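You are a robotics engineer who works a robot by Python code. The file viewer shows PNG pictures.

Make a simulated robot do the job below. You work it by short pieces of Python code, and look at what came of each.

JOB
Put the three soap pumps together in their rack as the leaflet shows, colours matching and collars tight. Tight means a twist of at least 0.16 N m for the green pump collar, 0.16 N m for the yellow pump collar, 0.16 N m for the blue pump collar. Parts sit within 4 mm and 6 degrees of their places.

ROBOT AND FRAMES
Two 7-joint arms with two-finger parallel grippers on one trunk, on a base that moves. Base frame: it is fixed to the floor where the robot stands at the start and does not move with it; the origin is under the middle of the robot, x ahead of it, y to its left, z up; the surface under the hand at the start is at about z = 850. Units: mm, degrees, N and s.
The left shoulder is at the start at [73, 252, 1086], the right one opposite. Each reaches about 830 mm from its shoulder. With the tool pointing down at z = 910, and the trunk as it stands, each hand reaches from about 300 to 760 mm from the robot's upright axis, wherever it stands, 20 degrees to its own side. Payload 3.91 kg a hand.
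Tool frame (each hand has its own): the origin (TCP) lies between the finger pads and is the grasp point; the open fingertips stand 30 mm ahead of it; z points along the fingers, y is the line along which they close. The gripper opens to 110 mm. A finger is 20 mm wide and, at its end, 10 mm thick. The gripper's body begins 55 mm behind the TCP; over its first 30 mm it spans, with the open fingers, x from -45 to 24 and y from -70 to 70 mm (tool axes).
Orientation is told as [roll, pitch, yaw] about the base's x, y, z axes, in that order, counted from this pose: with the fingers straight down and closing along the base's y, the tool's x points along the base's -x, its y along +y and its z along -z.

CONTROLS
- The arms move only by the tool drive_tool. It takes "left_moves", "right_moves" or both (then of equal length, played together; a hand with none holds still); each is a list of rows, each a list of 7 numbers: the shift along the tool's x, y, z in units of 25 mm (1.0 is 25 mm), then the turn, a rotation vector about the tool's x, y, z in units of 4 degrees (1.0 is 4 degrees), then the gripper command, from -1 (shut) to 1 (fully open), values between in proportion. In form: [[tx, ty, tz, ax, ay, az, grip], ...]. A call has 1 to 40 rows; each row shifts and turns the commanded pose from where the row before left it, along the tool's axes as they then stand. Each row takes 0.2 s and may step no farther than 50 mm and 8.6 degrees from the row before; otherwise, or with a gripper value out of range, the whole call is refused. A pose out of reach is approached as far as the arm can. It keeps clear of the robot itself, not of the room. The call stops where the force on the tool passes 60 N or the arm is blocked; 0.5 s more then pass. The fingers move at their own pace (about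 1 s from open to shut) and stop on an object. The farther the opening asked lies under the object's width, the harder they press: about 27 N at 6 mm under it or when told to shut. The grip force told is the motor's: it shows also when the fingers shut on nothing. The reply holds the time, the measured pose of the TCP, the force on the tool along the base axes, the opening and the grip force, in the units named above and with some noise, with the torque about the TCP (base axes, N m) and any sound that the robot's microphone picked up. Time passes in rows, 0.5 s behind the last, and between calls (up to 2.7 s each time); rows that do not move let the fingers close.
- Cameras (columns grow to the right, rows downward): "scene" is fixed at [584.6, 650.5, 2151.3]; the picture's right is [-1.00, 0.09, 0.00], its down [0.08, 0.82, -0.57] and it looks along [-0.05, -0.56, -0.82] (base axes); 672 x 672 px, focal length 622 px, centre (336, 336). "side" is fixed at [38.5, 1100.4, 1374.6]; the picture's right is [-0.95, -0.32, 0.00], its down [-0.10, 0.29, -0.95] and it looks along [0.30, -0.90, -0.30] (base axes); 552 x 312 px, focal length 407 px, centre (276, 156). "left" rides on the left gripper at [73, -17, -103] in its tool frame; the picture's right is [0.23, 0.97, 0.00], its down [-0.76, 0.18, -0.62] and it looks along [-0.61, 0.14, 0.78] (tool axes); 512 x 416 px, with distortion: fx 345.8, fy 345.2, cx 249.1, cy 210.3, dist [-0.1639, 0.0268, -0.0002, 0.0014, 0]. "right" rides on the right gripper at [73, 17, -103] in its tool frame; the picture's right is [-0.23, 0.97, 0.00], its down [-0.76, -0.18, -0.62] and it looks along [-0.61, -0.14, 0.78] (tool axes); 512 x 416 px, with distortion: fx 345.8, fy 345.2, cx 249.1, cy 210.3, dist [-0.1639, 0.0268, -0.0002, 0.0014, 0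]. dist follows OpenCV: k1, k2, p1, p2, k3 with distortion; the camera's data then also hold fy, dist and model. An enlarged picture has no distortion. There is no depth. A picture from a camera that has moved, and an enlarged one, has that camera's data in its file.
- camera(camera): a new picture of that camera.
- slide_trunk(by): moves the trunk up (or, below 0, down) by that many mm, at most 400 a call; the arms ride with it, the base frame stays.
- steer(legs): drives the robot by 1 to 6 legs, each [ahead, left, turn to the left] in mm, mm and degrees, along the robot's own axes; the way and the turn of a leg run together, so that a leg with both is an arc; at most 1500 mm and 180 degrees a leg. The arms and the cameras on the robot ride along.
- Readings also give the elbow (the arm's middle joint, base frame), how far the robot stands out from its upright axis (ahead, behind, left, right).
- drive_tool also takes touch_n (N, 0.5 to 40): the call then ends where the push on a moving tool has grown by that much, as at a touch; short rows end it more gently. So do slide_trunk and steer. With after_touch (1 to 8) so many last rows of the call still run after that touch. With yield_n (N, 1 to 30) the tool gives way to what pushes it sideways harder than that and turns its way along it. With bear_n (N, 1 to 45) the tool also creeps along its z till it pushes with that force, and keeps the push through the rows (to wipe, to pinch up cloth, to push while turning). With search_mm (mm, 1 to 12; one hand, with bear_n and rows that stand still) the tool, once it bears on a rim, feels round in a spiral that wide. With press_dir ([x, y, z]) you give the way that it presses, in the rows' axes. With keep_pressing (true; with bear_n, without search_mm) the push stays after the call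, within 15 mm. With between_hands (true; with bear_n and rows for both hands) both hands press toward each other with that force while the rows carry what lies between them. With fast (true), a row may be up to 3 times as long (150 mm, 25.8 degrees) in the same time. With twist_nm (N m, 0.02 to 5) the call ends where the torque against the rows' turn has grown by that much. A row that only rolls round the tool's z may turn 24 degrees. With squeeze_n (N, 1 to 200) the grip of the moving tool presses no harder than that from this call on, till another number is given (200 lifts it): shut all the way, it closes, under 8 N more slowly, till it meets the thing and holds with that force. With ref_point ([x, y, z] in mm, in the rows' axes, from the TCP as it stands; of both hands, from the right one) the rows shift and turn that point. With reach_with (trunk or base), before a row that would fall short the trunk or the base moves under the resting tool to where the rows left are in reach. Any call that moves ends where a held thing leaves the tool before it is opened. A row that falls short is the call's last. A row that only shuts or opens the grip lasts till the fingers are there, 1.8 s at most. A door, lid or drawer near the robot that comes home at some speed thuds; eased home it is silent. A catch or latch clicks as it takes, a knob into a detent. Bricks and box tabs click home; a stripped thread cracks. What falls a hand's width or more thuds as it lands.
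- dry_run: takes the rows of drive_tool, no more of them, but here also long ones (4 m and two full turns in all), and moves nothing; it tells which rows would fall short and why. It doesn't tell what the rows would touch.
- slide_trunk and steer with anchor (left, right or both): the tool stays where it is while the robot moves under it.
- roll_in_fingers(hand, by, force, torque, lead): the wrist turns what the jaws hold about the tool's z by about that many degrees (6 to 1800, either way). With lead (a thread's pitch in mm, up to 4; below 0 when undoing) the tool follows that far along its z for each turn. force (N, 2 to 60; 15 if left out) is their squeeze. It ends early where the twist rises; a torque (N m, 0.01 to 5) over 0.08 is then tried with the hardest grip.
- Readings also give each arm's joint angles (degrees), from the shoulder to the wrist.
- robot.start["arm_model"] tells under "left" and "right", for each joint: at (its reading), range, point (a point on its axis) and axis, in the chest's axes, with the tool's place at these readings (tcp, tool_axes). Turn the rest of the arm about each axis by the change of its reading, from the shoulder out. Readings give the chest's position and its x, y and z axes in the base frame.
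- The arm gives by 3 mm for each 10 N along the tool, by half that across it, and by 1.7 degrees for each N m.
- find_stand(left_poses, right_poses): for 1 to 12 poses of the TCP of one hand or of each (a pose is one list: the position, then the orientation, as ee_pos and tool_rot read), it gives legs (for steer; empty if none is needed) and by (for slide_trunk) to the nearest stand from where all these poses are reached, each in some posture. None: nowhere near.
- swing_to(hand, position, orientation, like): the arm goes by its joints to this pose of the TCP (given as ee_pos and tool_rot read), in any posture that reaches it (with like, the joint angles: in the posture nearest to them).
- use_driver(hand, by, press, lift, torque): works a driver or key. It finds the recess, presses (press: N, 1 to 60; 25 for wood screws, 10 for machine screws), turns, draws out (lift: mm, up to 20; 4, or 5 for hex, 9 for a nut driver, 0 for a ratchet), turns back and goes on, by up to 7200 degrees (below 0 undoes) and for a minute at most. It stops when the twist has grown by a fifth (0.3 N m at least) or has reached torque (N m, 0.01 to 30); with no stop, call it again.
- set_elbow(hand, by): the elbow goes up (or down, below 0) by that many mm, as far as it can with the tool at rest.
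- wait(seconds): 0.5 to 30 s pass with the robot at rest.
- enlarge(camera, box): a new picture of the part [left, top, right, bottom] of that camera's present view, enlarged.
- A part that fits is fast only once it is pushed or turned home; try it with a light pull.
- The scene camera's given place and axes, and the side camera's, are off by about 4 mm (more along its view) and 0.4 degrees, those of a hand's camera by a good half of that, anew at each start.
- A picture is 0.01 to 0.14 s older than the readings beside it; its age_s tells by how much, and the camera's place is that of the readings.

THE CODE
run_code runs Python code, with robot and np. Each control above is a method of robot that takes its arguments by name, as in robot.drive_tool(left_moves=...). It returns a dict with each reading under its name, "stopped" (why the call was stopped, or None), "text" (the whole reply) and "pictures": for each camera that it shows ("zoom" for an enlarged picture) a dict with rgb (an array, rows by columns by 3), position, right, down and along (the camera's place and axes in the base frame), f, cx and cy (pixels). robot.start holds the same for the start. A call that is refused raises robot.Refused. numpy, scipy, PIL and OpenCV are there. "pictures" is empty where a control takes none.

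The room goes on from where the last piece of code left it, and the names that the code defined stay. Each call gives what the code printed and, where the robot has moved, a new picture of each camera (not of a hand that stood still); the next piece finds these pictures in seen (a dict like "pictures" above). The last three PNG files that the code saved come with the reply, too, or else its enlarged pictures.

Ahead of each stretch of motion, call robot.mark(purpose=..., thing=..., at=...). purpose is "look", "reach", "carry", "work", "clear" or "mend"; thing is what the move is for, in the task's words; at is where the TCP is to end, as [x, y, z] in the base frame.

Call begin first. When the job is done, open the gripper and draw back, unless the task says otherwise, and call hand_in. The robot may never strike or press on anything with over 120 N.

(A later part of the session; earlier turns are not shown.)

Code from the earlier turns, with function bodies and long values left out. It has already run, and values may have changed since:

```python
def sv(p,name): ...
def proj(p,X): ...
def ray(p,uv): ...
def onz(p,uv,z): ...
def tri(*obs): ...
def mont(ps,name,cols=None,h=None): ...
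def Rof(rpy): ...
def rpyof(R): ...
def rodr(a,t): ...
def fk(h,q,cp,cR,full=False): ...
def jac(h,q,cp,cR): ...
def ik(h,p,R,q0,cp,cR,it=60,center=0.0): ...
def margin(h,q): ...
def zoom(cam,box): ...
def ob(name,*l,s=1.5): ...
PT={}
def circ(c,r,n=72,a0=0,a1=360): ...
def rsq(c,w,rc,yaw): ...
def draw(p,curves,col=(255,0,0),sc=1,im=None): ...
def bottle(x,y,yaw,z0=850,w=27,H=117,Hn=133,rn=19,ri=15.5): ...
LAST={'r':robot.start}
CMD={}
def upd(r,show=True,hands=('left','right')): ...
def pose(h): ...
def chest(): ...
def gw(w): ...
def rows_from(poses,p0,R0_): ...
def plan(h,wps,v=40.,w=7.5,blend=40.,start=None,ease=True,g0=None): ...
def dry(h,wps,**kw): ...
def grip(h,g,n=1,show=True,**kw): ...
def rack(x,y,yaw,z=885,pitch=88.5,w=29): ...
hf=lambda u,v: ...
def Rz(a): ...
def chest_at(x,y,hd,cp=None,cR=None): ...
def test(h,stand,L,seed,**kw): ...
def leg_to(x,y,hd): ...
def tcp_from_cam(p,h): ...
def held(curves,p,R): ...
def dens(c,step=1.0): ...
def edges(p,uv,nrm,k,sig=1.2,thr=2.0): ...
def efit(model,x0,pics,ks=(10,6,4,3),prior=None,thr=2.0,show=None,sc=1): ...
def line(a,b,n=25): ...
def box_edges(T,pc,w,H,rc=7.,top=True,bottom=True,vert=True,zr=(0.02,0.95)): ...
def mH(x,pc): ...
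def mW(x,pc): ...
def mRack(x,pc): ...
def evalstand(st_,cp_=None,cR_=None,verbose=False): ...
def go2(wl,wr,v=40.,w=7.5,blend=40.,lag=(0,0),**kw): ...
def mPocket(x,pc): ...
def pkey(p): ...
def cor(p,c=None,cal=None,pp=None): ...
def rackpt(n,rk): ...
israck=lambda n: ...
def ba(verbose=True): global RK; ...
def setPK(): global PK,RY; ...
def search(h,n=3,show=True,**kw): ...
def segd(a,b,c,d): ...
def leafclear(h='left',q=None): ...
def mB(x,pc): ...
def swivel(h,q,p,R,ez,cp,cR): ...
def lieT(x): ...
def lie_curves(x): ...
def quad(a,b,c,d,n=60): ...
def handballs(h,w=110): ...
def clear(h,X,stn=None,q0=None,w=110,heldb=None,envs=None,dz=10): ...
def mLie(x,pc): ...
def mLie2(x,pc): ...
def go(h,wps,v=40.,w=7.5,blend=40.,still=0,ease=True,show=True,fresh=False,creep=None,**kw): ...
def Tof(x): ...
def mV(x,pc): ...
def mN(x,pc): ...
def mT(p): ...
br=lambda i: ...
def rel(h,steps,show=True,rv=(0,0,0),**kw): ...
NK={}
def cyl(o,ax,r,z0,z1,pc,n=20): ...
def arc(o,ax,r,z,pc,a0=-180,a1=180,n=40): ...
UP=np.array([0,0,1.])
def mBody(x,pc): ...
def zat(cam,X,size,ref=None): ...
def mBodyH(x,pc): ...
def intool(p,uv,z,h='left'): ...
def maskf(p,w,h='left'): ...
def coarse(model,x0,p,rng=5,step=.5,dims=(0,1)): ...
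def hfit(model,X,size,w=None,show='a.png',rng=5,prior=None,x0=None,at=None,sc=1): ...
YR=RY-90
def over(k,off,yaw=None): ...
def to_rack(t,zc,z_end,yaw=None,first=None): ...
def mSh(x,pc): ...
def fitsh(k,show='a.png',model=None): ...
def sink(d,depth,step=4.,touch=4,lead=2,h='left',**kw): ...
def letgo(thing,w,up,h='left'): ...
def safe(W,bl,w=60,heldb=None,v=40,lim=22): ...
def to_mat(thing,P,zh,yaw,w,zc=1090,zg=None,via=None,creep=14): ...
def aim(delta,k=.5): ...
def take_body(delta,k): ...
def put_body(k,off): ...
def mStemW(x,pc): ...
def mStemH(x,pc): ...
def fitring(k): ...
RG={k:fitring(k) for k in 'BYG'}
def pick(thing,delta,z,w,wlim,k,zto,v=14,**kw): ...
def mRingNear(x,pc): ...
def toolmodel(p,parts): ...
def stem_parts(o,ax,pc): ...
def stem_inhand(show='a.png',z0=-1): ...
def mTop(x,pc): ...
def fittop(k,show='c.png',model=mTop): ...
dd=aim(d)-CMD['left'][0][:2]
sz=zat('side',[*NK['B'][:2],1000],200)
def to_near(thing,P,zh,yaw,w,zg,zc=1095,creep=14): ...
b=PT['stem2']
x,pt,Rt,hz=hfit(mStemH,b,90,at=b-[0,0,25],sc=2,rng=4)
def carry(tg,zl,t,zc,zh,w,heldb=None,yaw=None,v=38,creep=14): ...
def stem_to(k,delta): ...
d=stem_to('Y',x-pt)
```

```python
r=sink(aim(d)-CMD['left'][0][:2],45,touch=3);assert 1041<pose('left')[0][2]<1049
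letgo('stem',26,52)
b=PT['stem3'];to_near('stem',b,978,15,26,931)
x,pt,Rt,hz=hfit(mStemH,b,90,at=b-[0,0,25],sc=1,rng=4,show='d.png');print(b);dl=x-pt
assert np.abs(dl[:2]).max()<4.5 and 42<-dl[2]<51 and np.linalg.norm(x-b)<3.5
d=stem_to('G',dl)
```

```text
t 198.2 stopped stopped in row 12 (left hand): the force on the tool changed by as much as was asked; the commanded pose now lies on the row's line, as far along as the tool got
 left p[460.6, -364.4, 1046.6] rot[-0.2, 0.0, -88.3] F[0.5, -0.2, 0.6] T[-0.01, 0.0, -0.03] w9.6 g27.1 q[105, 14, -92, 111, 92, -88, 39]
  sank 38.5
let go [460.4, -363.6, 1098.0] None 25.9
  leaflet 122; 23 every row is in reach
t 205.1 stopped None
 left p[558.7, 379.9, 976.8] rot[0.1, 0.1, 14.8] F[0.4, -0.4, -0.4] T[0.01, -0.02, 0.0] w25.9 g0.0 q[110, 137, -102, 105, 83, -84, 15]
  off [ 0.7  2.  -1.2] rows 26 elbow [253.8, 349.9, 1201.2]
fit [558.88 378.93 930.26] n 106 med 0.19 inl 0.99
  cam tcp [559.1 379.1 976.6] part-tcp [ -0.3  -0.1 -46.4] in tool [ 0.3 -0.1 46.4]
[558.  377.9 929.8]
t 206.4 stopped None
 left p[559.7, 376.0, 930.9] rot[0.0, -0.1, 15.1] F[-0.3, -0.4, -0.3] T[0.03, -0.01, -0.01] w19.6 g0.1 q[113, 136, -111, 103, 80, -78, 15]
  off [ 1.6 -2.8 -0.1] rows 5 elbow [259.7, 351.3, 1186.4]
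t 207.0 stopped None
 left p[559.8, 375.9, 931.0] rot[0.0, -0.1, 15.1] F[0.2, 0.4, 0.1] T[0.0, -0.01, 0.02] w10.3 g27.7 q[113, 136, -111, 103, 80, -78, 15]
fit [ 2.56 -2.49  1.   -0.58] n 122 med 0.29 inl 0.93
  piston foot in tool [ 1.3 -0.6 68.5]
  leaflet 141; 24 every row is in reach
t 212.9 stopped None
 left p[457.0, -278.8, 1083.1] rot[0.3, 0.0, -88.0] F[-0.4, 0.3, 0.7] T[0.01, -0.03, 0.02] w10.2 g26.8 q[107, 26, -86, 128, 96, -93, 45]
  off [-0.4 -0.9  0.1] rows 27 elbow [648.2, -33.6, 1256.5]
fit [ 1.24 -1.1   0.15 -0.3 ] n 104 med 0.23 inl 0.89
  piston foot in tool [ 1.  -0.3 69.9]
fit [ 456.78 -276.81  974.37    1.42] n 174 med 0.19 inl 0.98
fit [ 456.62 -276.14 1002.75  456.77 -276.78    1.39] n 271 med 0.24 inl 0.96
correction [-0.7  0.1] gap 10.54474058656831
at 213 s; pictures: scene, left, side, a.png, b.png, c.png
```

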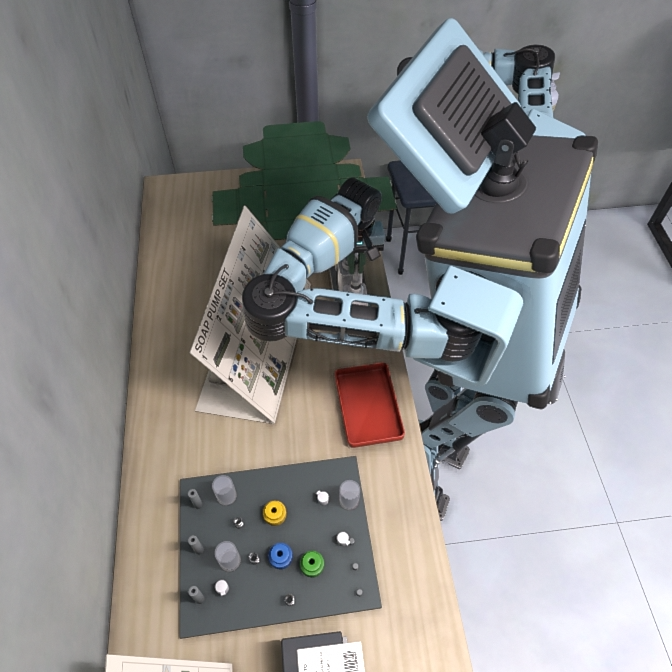

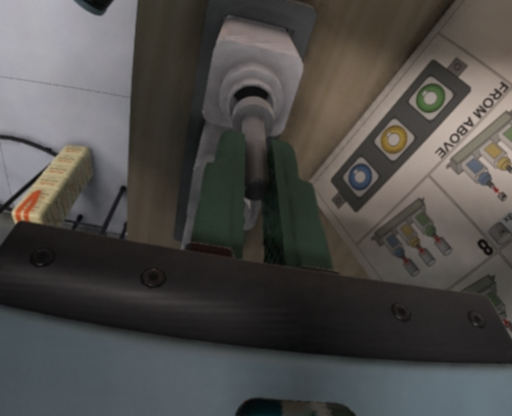

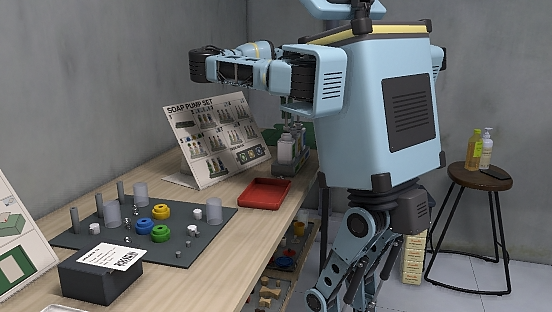

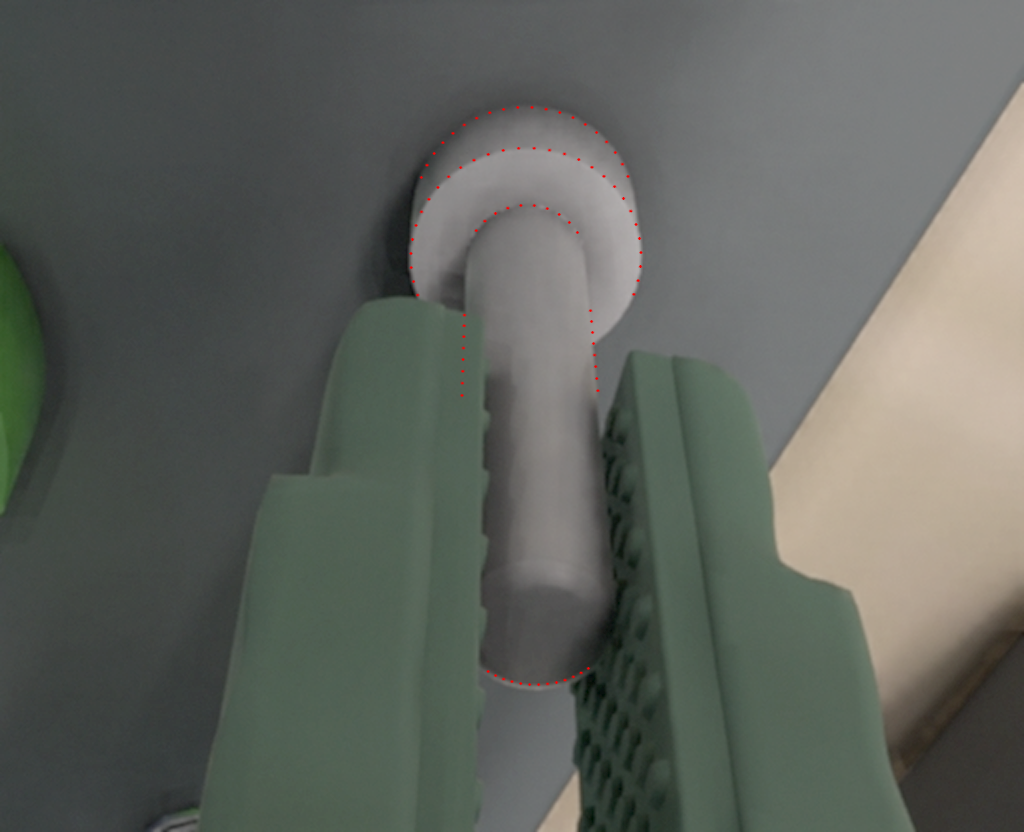

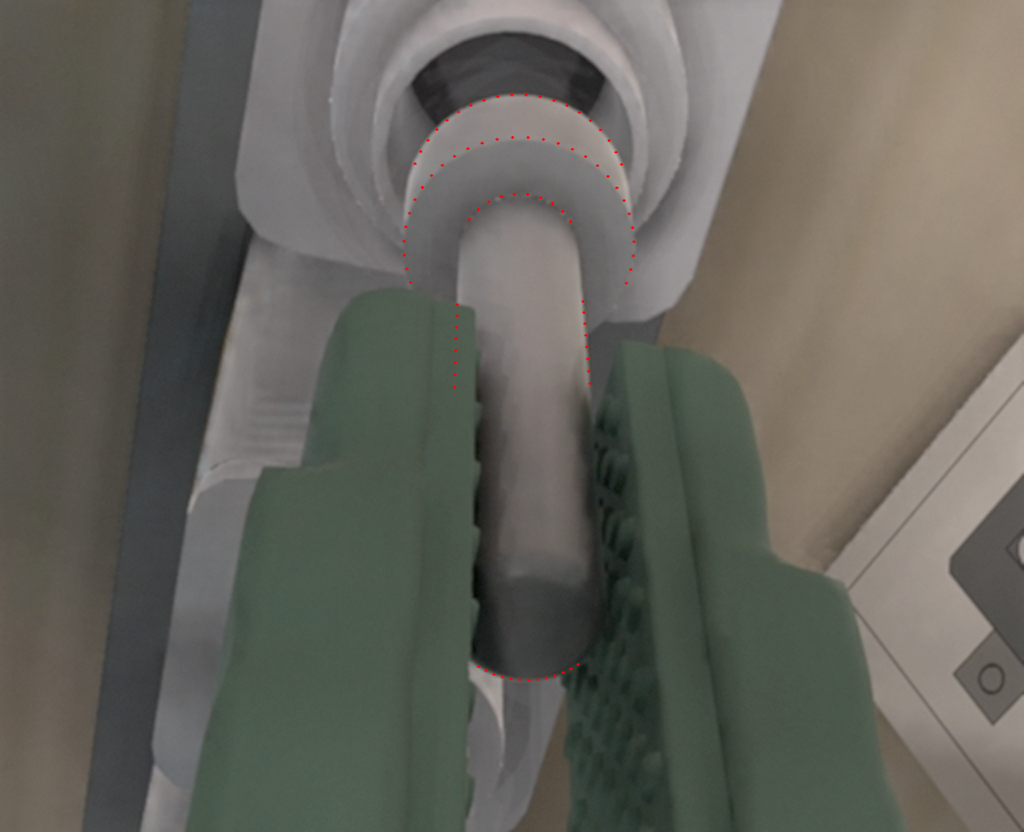

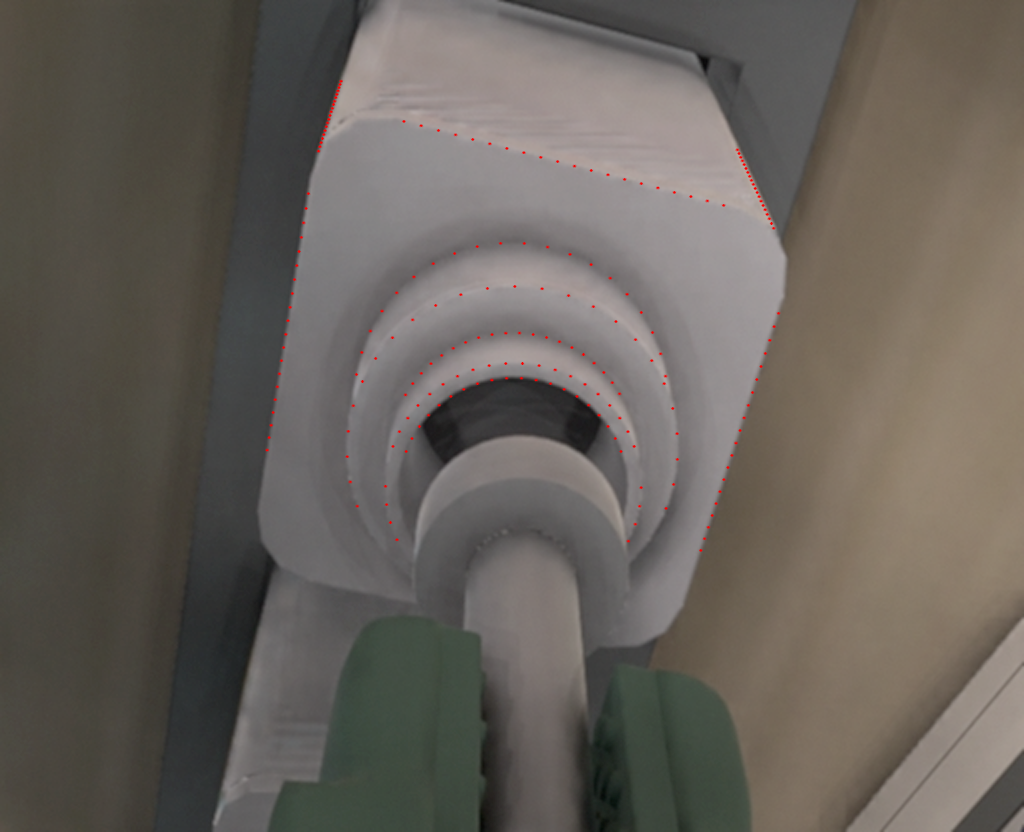

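```python
r=sink(aim(d)-CMD['left'][0][:2],45,touch=3);assert 1041<pose('left')[0][2]<1049
letgo('stem',26,52)
cs=zat('side',PT['colB']-[0,0,15],190);cq=zat('scene',PT['colB']-[0,0,15],100)
def mColW(x,pc):
    o=np.array(x[:3]);rh,ru,rl,z1,z2=x[3:8]
    L=[arc(o,UP,rh,0,pc),arc(o,UP,ru,0,pc,n=60),arc(o,UP,rl,z1,pc,-100,100),arc(o,UP,rl,z2,pc,-60,20)]
    return L+([arc(o,UP,ru,z1,pc,-70,70)] if pc['cam']=='side' else [arc(o,UP,rl,z1,pc,130,230)])
xc=efit(mColW,[*PT['colB'],6.3,17.5,23.3,-10,-29],[cs,cq],show='a.png',ks=(8,5,3),thr=.6)
b=PT['colB'];to_near('blue pump collar',b,935,0,64,892)
hz=zat('left',b-[0,0,10],80);mont([draw(hz,mColW(xc,cor(hz)),sc=2)],'b.png')
mont([br(zat('scene',[*NK['Y'][:2],1010],260)['rgb']),br(zat('side',[*NK['Y'][:2],1010],220)['rgb'])],'c.png')
```

```text
t 215.8 stopped stopped in row 12 (left hand): the force on the tool changed by as much as was asked; the commanded pose now lies on the row's line, as far along as the tool got
 left p[456.5, -278.9, 1047.6] rot[0.3, 0.0, -88.0] F[0.1, -0.2, 0.9] T[-0.01, -0.02, 0.01] w10.2 g27.1 q[104, 26, -90, 129, 90, -90, 45]
  sank 35.5
let go [456.1, -278.1, 1100.1] None 26.1
fit [667.69 297.15 887.03   6.6   17.86  23.67 -10.16 -28.75] n 367 med 0.20 inl 1.00
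  leaflet 112; 19 every row is in reach
t 222.0 stopped None
 left p[669.8, 295.9, 931.6] rot[0.0, -0.1, -0.5] F[0.7, -0.7, -0.1] T[0.0, 0.01, -0.01] w63.6 g0.1 q[100, 113, -108, 99, 88, -69, 16]
  off [ 2.5 -1.2 -3.4] rows 22 elbow [386.7, 348.5, 1230.6]
at 222 s; pictures: scene, left, side, a.png, b.png, c.png
```

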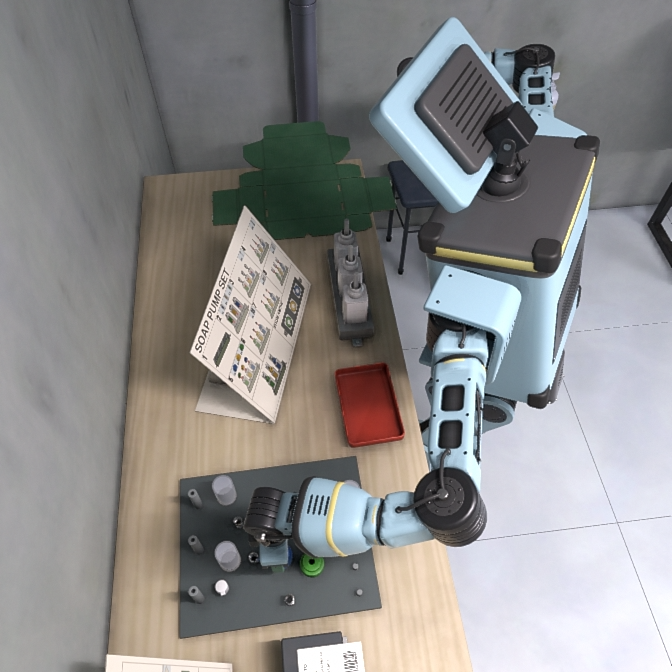

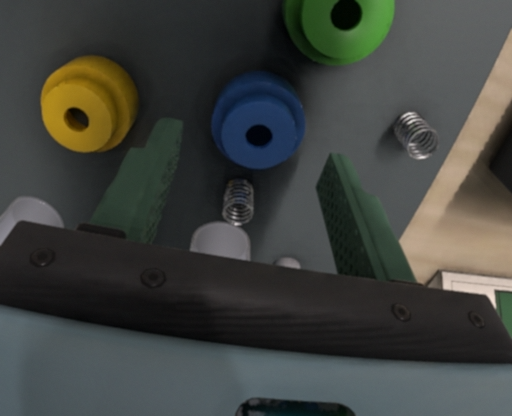

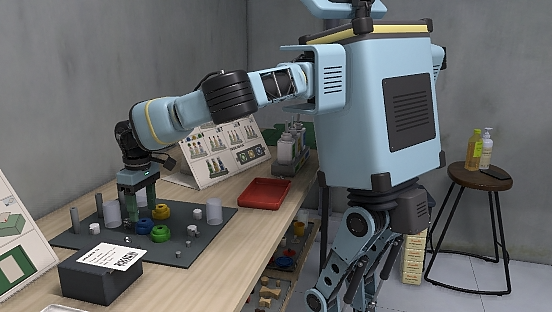

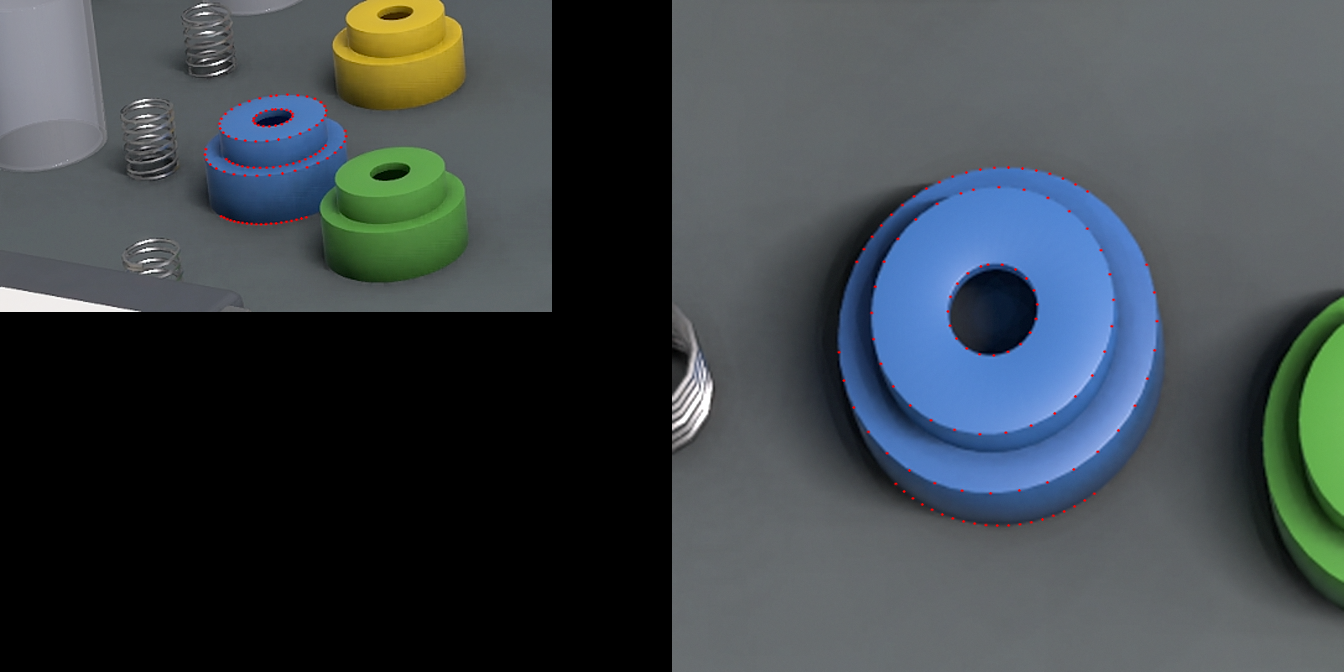

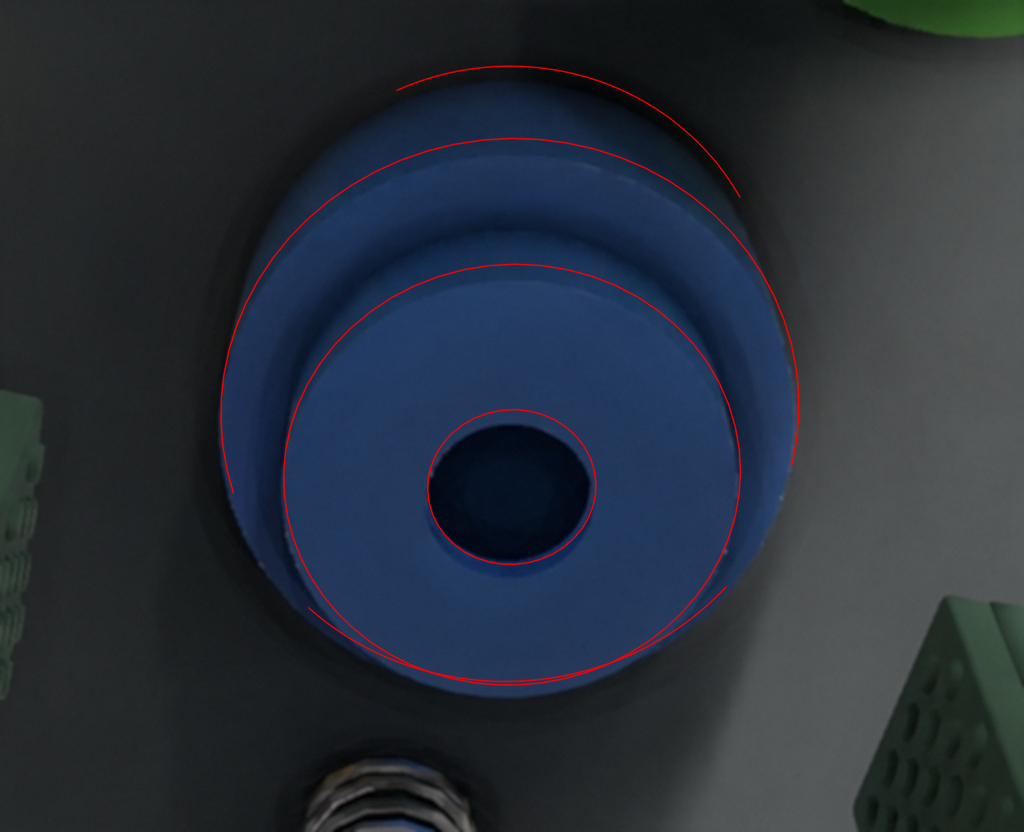

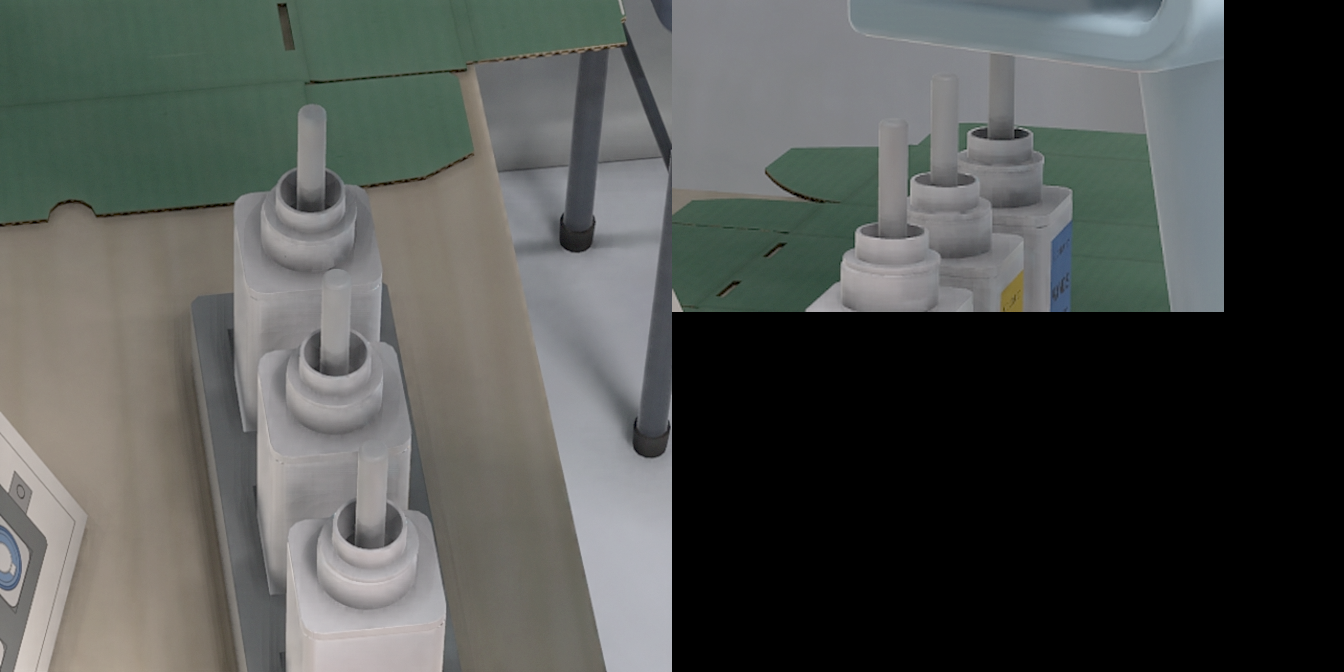

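```python
def mStemTop(x,pc):
    o=np.array(x[:3]);return cyl(o,UP,5.5,-3,-25,pc,25)+[arc(o,UP,5.35,-.9,pc,110,250,30)]
ST={}
for k in 'GYB':
    X=[*RG[k][:2],1046];ps=[zat('scene',np.array(X)-[0,0,12],80)]+([zat('side',np.array(X)-[0,0,12],150)] if k!='B' else [])
    if k=='B':X[2]=(ST['G'][2]+ST['Y'][2])/2
    ST[k]=efit(mStemTop,X,ps,ks=(12,8,4,3),thr=.6,prior=[3,3,3 if k!='B' else .01],show='%s.png'%k);print(k,ST[k][:2]-NK[k][:2],ST[k][:2]-RG[k][:2])
def col_parts(o,ax,pc):
    return [arc(o,ax,6.6,0,pc,-80,80),arc(o,ax,17.86,0,pc,-100,100,50),arc(o,ax,23.67,-10.16,pc,-180,180,100),arc(o,ax,23.67,-28.75,pc,-60,60)]
mColH=lambda x,pc:col_parts(np.array(x[:3]),UP,pc)
x,pt,Rt,hz=hfit(mColH,b,80,at=b-[0,0,10],rng=4)
```

```text
fit [ 456.25 -275.03 1045.64] n 116 med 0.24 inl 0.90
G [-0.6  1.8] [-0.5  1.6]
fit [ 460.66 -361.98 1044.12] n 82 med 0.36 inl 0.95
Y [0.5 2.9] [0.5 2.7]
fit [ 461.05 -450.87 1044.88] n 65 med 0.16 inl 1.00
B [-2.3  1.6] [-2.   1.2]
fit [668.97 297.33 887.09] n 170 med 0.18 inl 0.99
  cam tcp [670.  295.1 931.6] part-tcp [ -1.    2.2 -44.5] in tool [ 1.1  2.4 44.5]
at 222 s; pictures: Y.png, B.png, a.png
```

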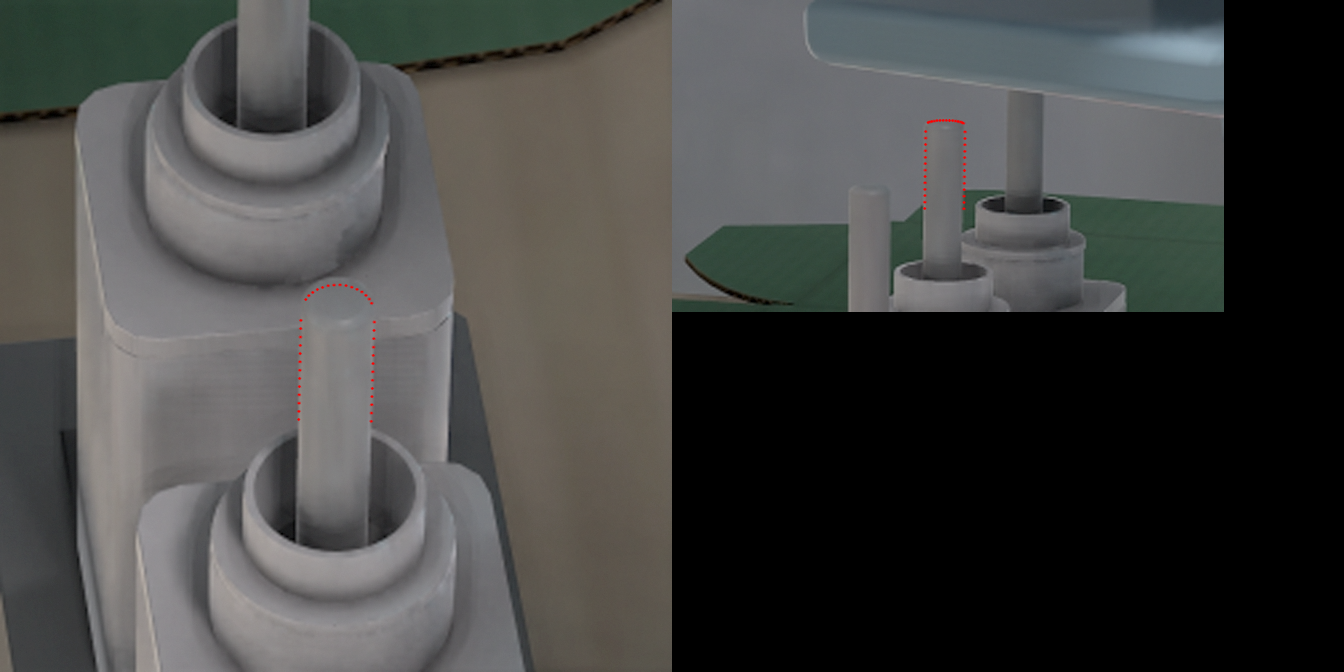

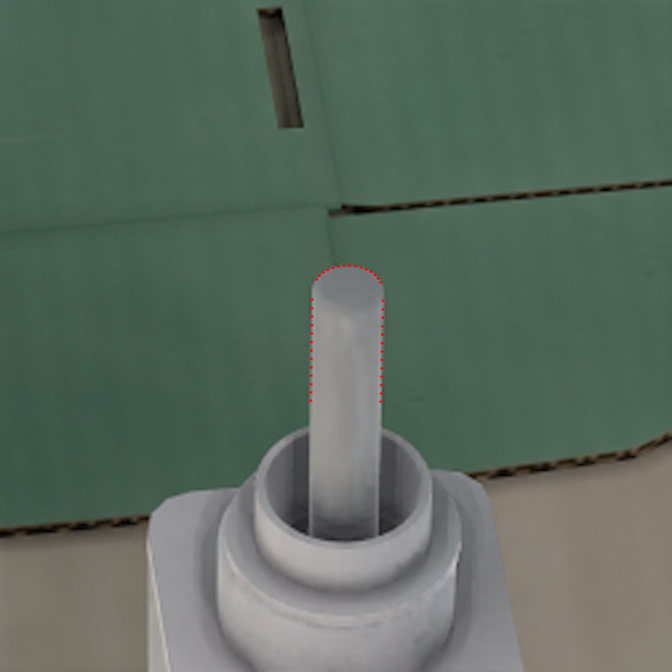

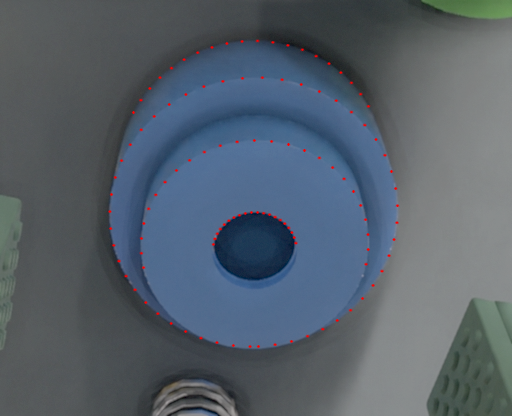

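```python
def col_held(o,ax,pc):
    return [arc(o,ax,6.6,0,pc,-80,80),arc(o,ax,17.86,0,pc,-100,100,50),arc(o,ax,23.67,-10.16,pc,-55,55,50),arc(o,ax,23.67,-10.16,pc,135,225,40),arc(o,ax,23.67,-28.75,pc,-50,50)]
def col_inhand(show='a.png',z0=6):
    p,R=pose('left');hz=zat('left',p-[0,0,15],80);maskf(hz,LAST['r']['left_width']);m=toolmodel(hz,col_held)
    x=coarse(m,[0,z0,0,0],hz,4,.4,dims=(0,1));x=efit(m,x,[hz],show=show,ks=(6,4,3),thr=.6,prior=[3,2,1.,.3],sc=1)
    return np.array([x[0],x[3],x[1]])
tg=pick('blue pump collar',x-pt,893.5,56,(44,49),'B',1012)
offC=col_inhand()
t=over('B',offC)+np.array([461.3,-452])-NK['B'][:2]
carry(tg,975,t,1135,1100,47,np.array([(0,0,20,26)]))
hz=zat('left',[*NK['B'][:2],1030],110);mont([br(hz['rgb'])],'b.png')
```

```text
t 223.6 stopped None
 left p[668.5, 296.5, 890.5] rot[-0.1, 0.1, -0.3] F[-0.1, -0.1, 0.6] T[-0.01, 0.03, 0.01] w59.9 g0.0 q[99, 110, -114, 96, 89, -62, 16]
  off [ 1.  -2.2 -3. ] rows 5 elbow [402.9, 342.5, 1226.3]
t 224.8 stopped None
 left p[668.5, 296.6, 890.2] rot[-0.1, 0.2, -0.3] F[0.5, -0.8, 0.5] T[0.03, -0.03, 0.04] w46.2 g26.6 q[99, 110, -114, 96, 89, -62, 16]
fit [ 0.82  1.53  0.52 -0.18] n 126 med 0.16 inl 0.98
  leaflet 130; 26 every row is in reach
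t 231.0 stopped None
 left p[461.4, -454.5, 1098.0] rot[-0.1, -0.1, -88.4] F[0.0, -0.4, 0.1] T[0.01, 0.01, -0.04] w44.7 g27.2 q[107, 0, -86, 88, 94, -94, 31]
  off [-0.1 -1.7 -2. ] rows 29 elbow [584.4, -172.9, 1262.8]
at 231 s; pictures: scene, left, side, a.png, b.png
```

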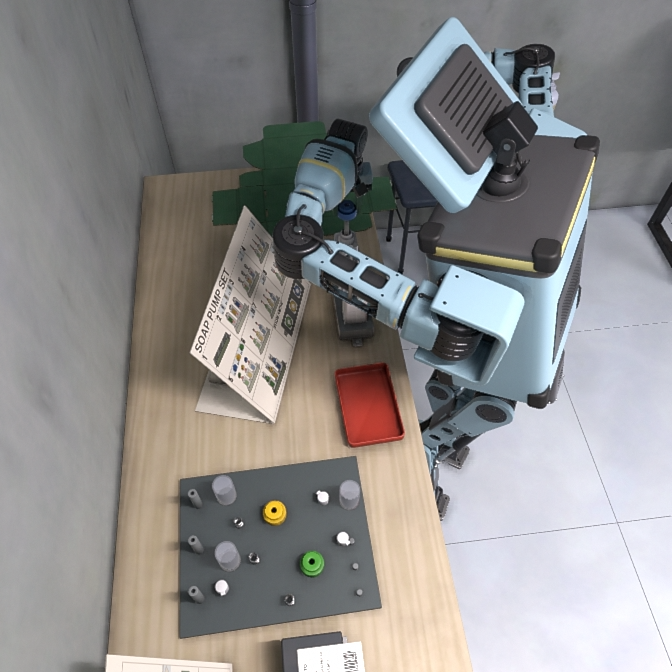

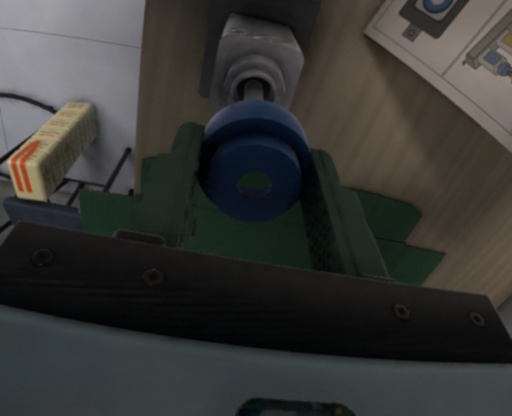

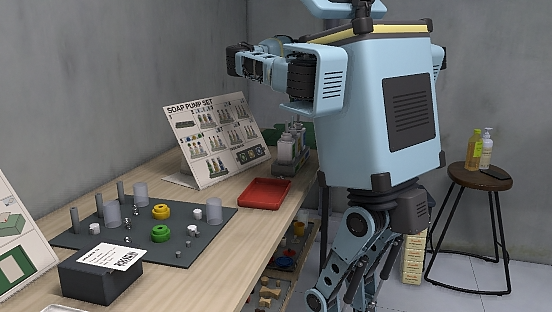

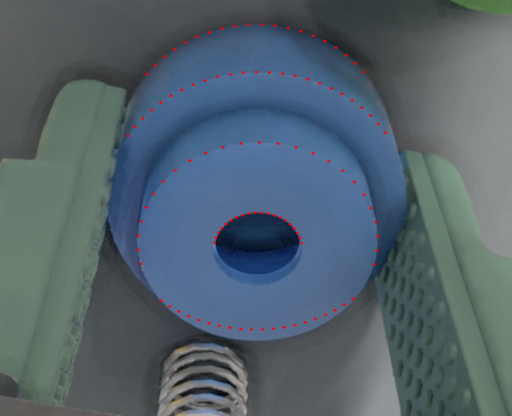

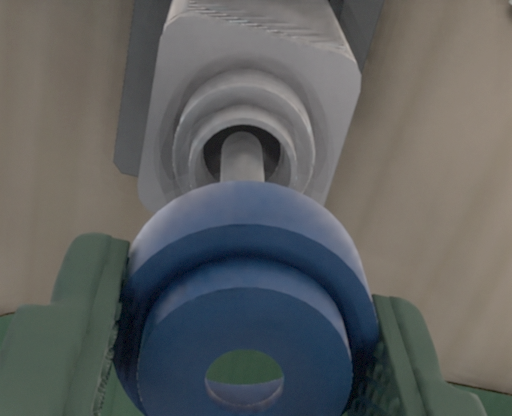

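```python
offC=col_inhand('a.png',z0=2)
def mTopStem(x,pc):
    return mTop(x,pc)
x,pt,Rt=fittop('B',show='b.png')
hz=zat('left',[*NK['B'][:2],1000],50)
def mShaft(x,pc):
    o=np.array([x[0],x[1],x[2]]);return cyl(o,UP,5.5,-46,-57,pc,15)+[arc(o,UP,5.5,-59.6,pc,-60,60,20)]
xs=efit(mShaft,[x[0],x[1],x[2]+43],[hz],ks=(12,8,4),thr=.5,prior=[3,3,.02])
print('ring-hole',x[:2]-(pt+Rt@offC)[:2],'shaft-hole',xs[:2]-(pt+Rt@offC)[:2],'hole over stem top',(pt+Rt@offC)[2]-xs[2])
sq=zat('scene',[*NK['B'][:2],1060],130);ss=zat('side',[*NK['B'][:2],1040],200)
mont([br(sq['rgb']),br(draw(hz,mShaft(xs,cor(hz)))),br(ss['rgb'])],'c.png',2)
```

```text
fit [ 0.28  3.16 -0.25 -0.05] n 142 med 0.14 inl 0.95
fit [ 461.68 -453.09  973.86    1.59] n 169 med 0.17 inl 0.95
fit [ 460.86 -452.74 1002.3   461.67 -453.08    1.61] n 278 med 0.19 inl 0.93
fit [ 460.72 -452.98 1045.3 ] n 50 med 0.27 inl 1.00
ring-hole [-0.1  1.5] shaft-hole [-0.2  1.2] hole over stem top 48.994975401465354
at 231 s; pictures: a.png, b.png, c.png
```

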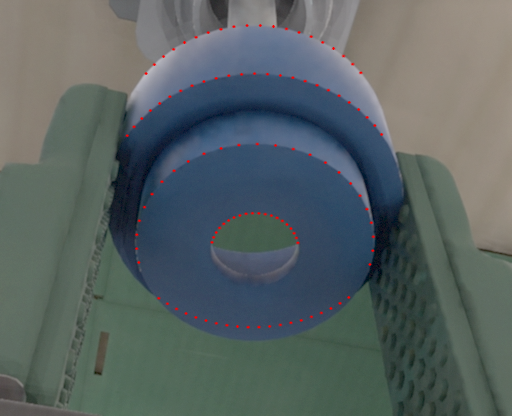

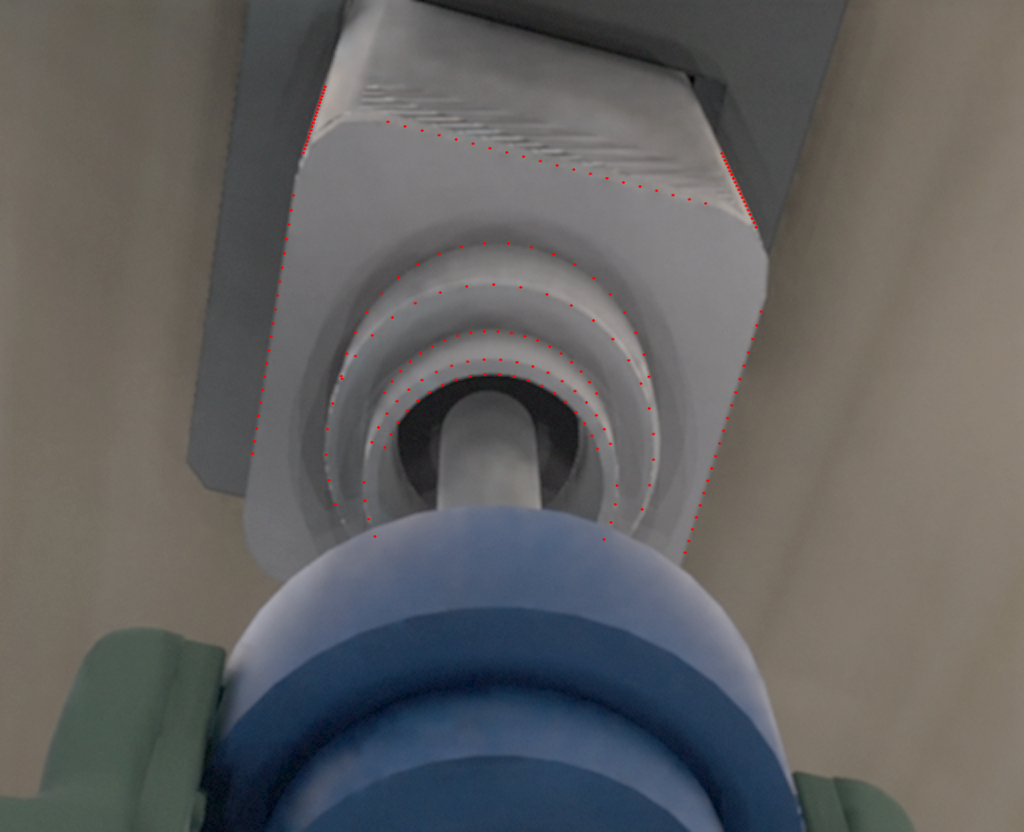

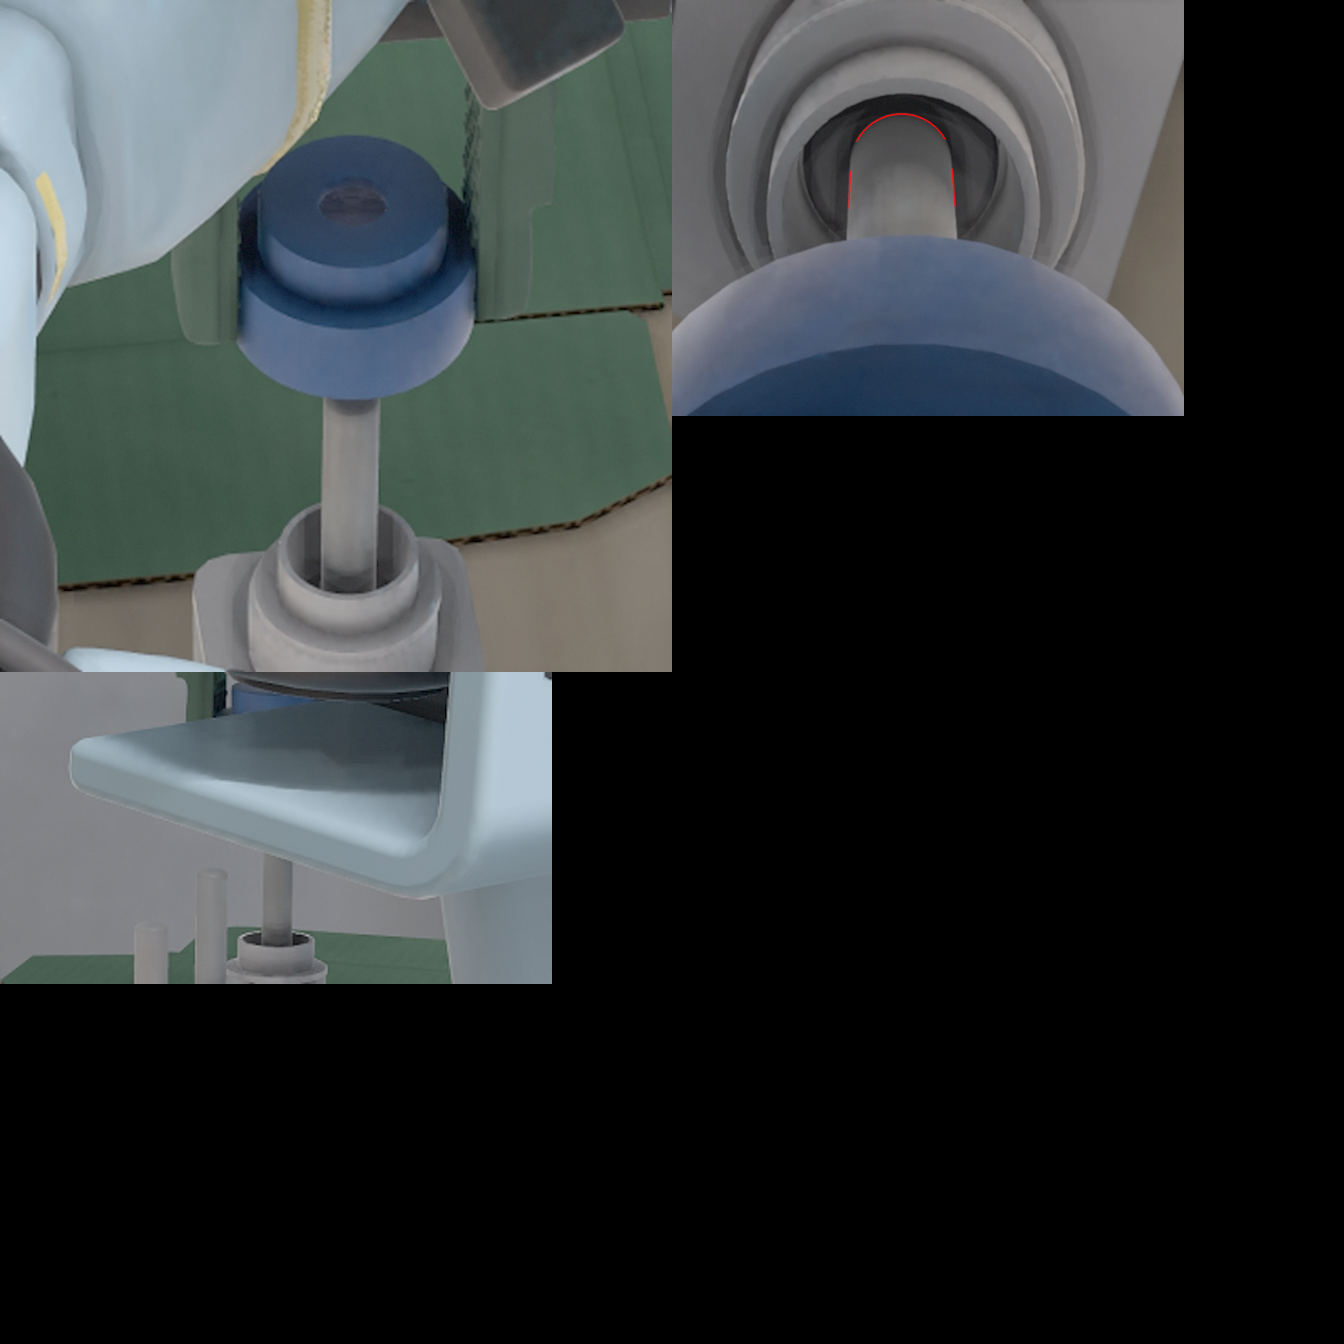

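```python
d=xs[:2]-(pt+Rt@offC)[:2]
r=sink(aim(d,.4)-CMD['left'][0][:2],92,step=4.5,touch=2.5)
hz=zat('left',pose('left')[0]-[0,0,20],100);sq=zat('scene',[*NK['B'][:2],1010],130);ss=zat('side',[*NK['B'][:2],1000],170)
mont([br(hz['rgb']),br(ss['rgb']),br(sq['rgb'])],'a.png',2)
```

```text
t 235.7 stopped stopped in row 21 (left hand): the force on the tool changed by as much as was asked; the commanded pose now lies on the row's line, as far along as the tool got
 left p[461.3, -454.1, 1020.3] rot[0.0, 0.0, -88.4] F[2.1, -0.9, 0.5] T[0.07, -0.04, 0.0] w44.7 g27.3 q[101, 0, -92, 89, 88, -88, 31]
  sank 77.7
at 236 s; pictures: scene, left, side, a.png
```

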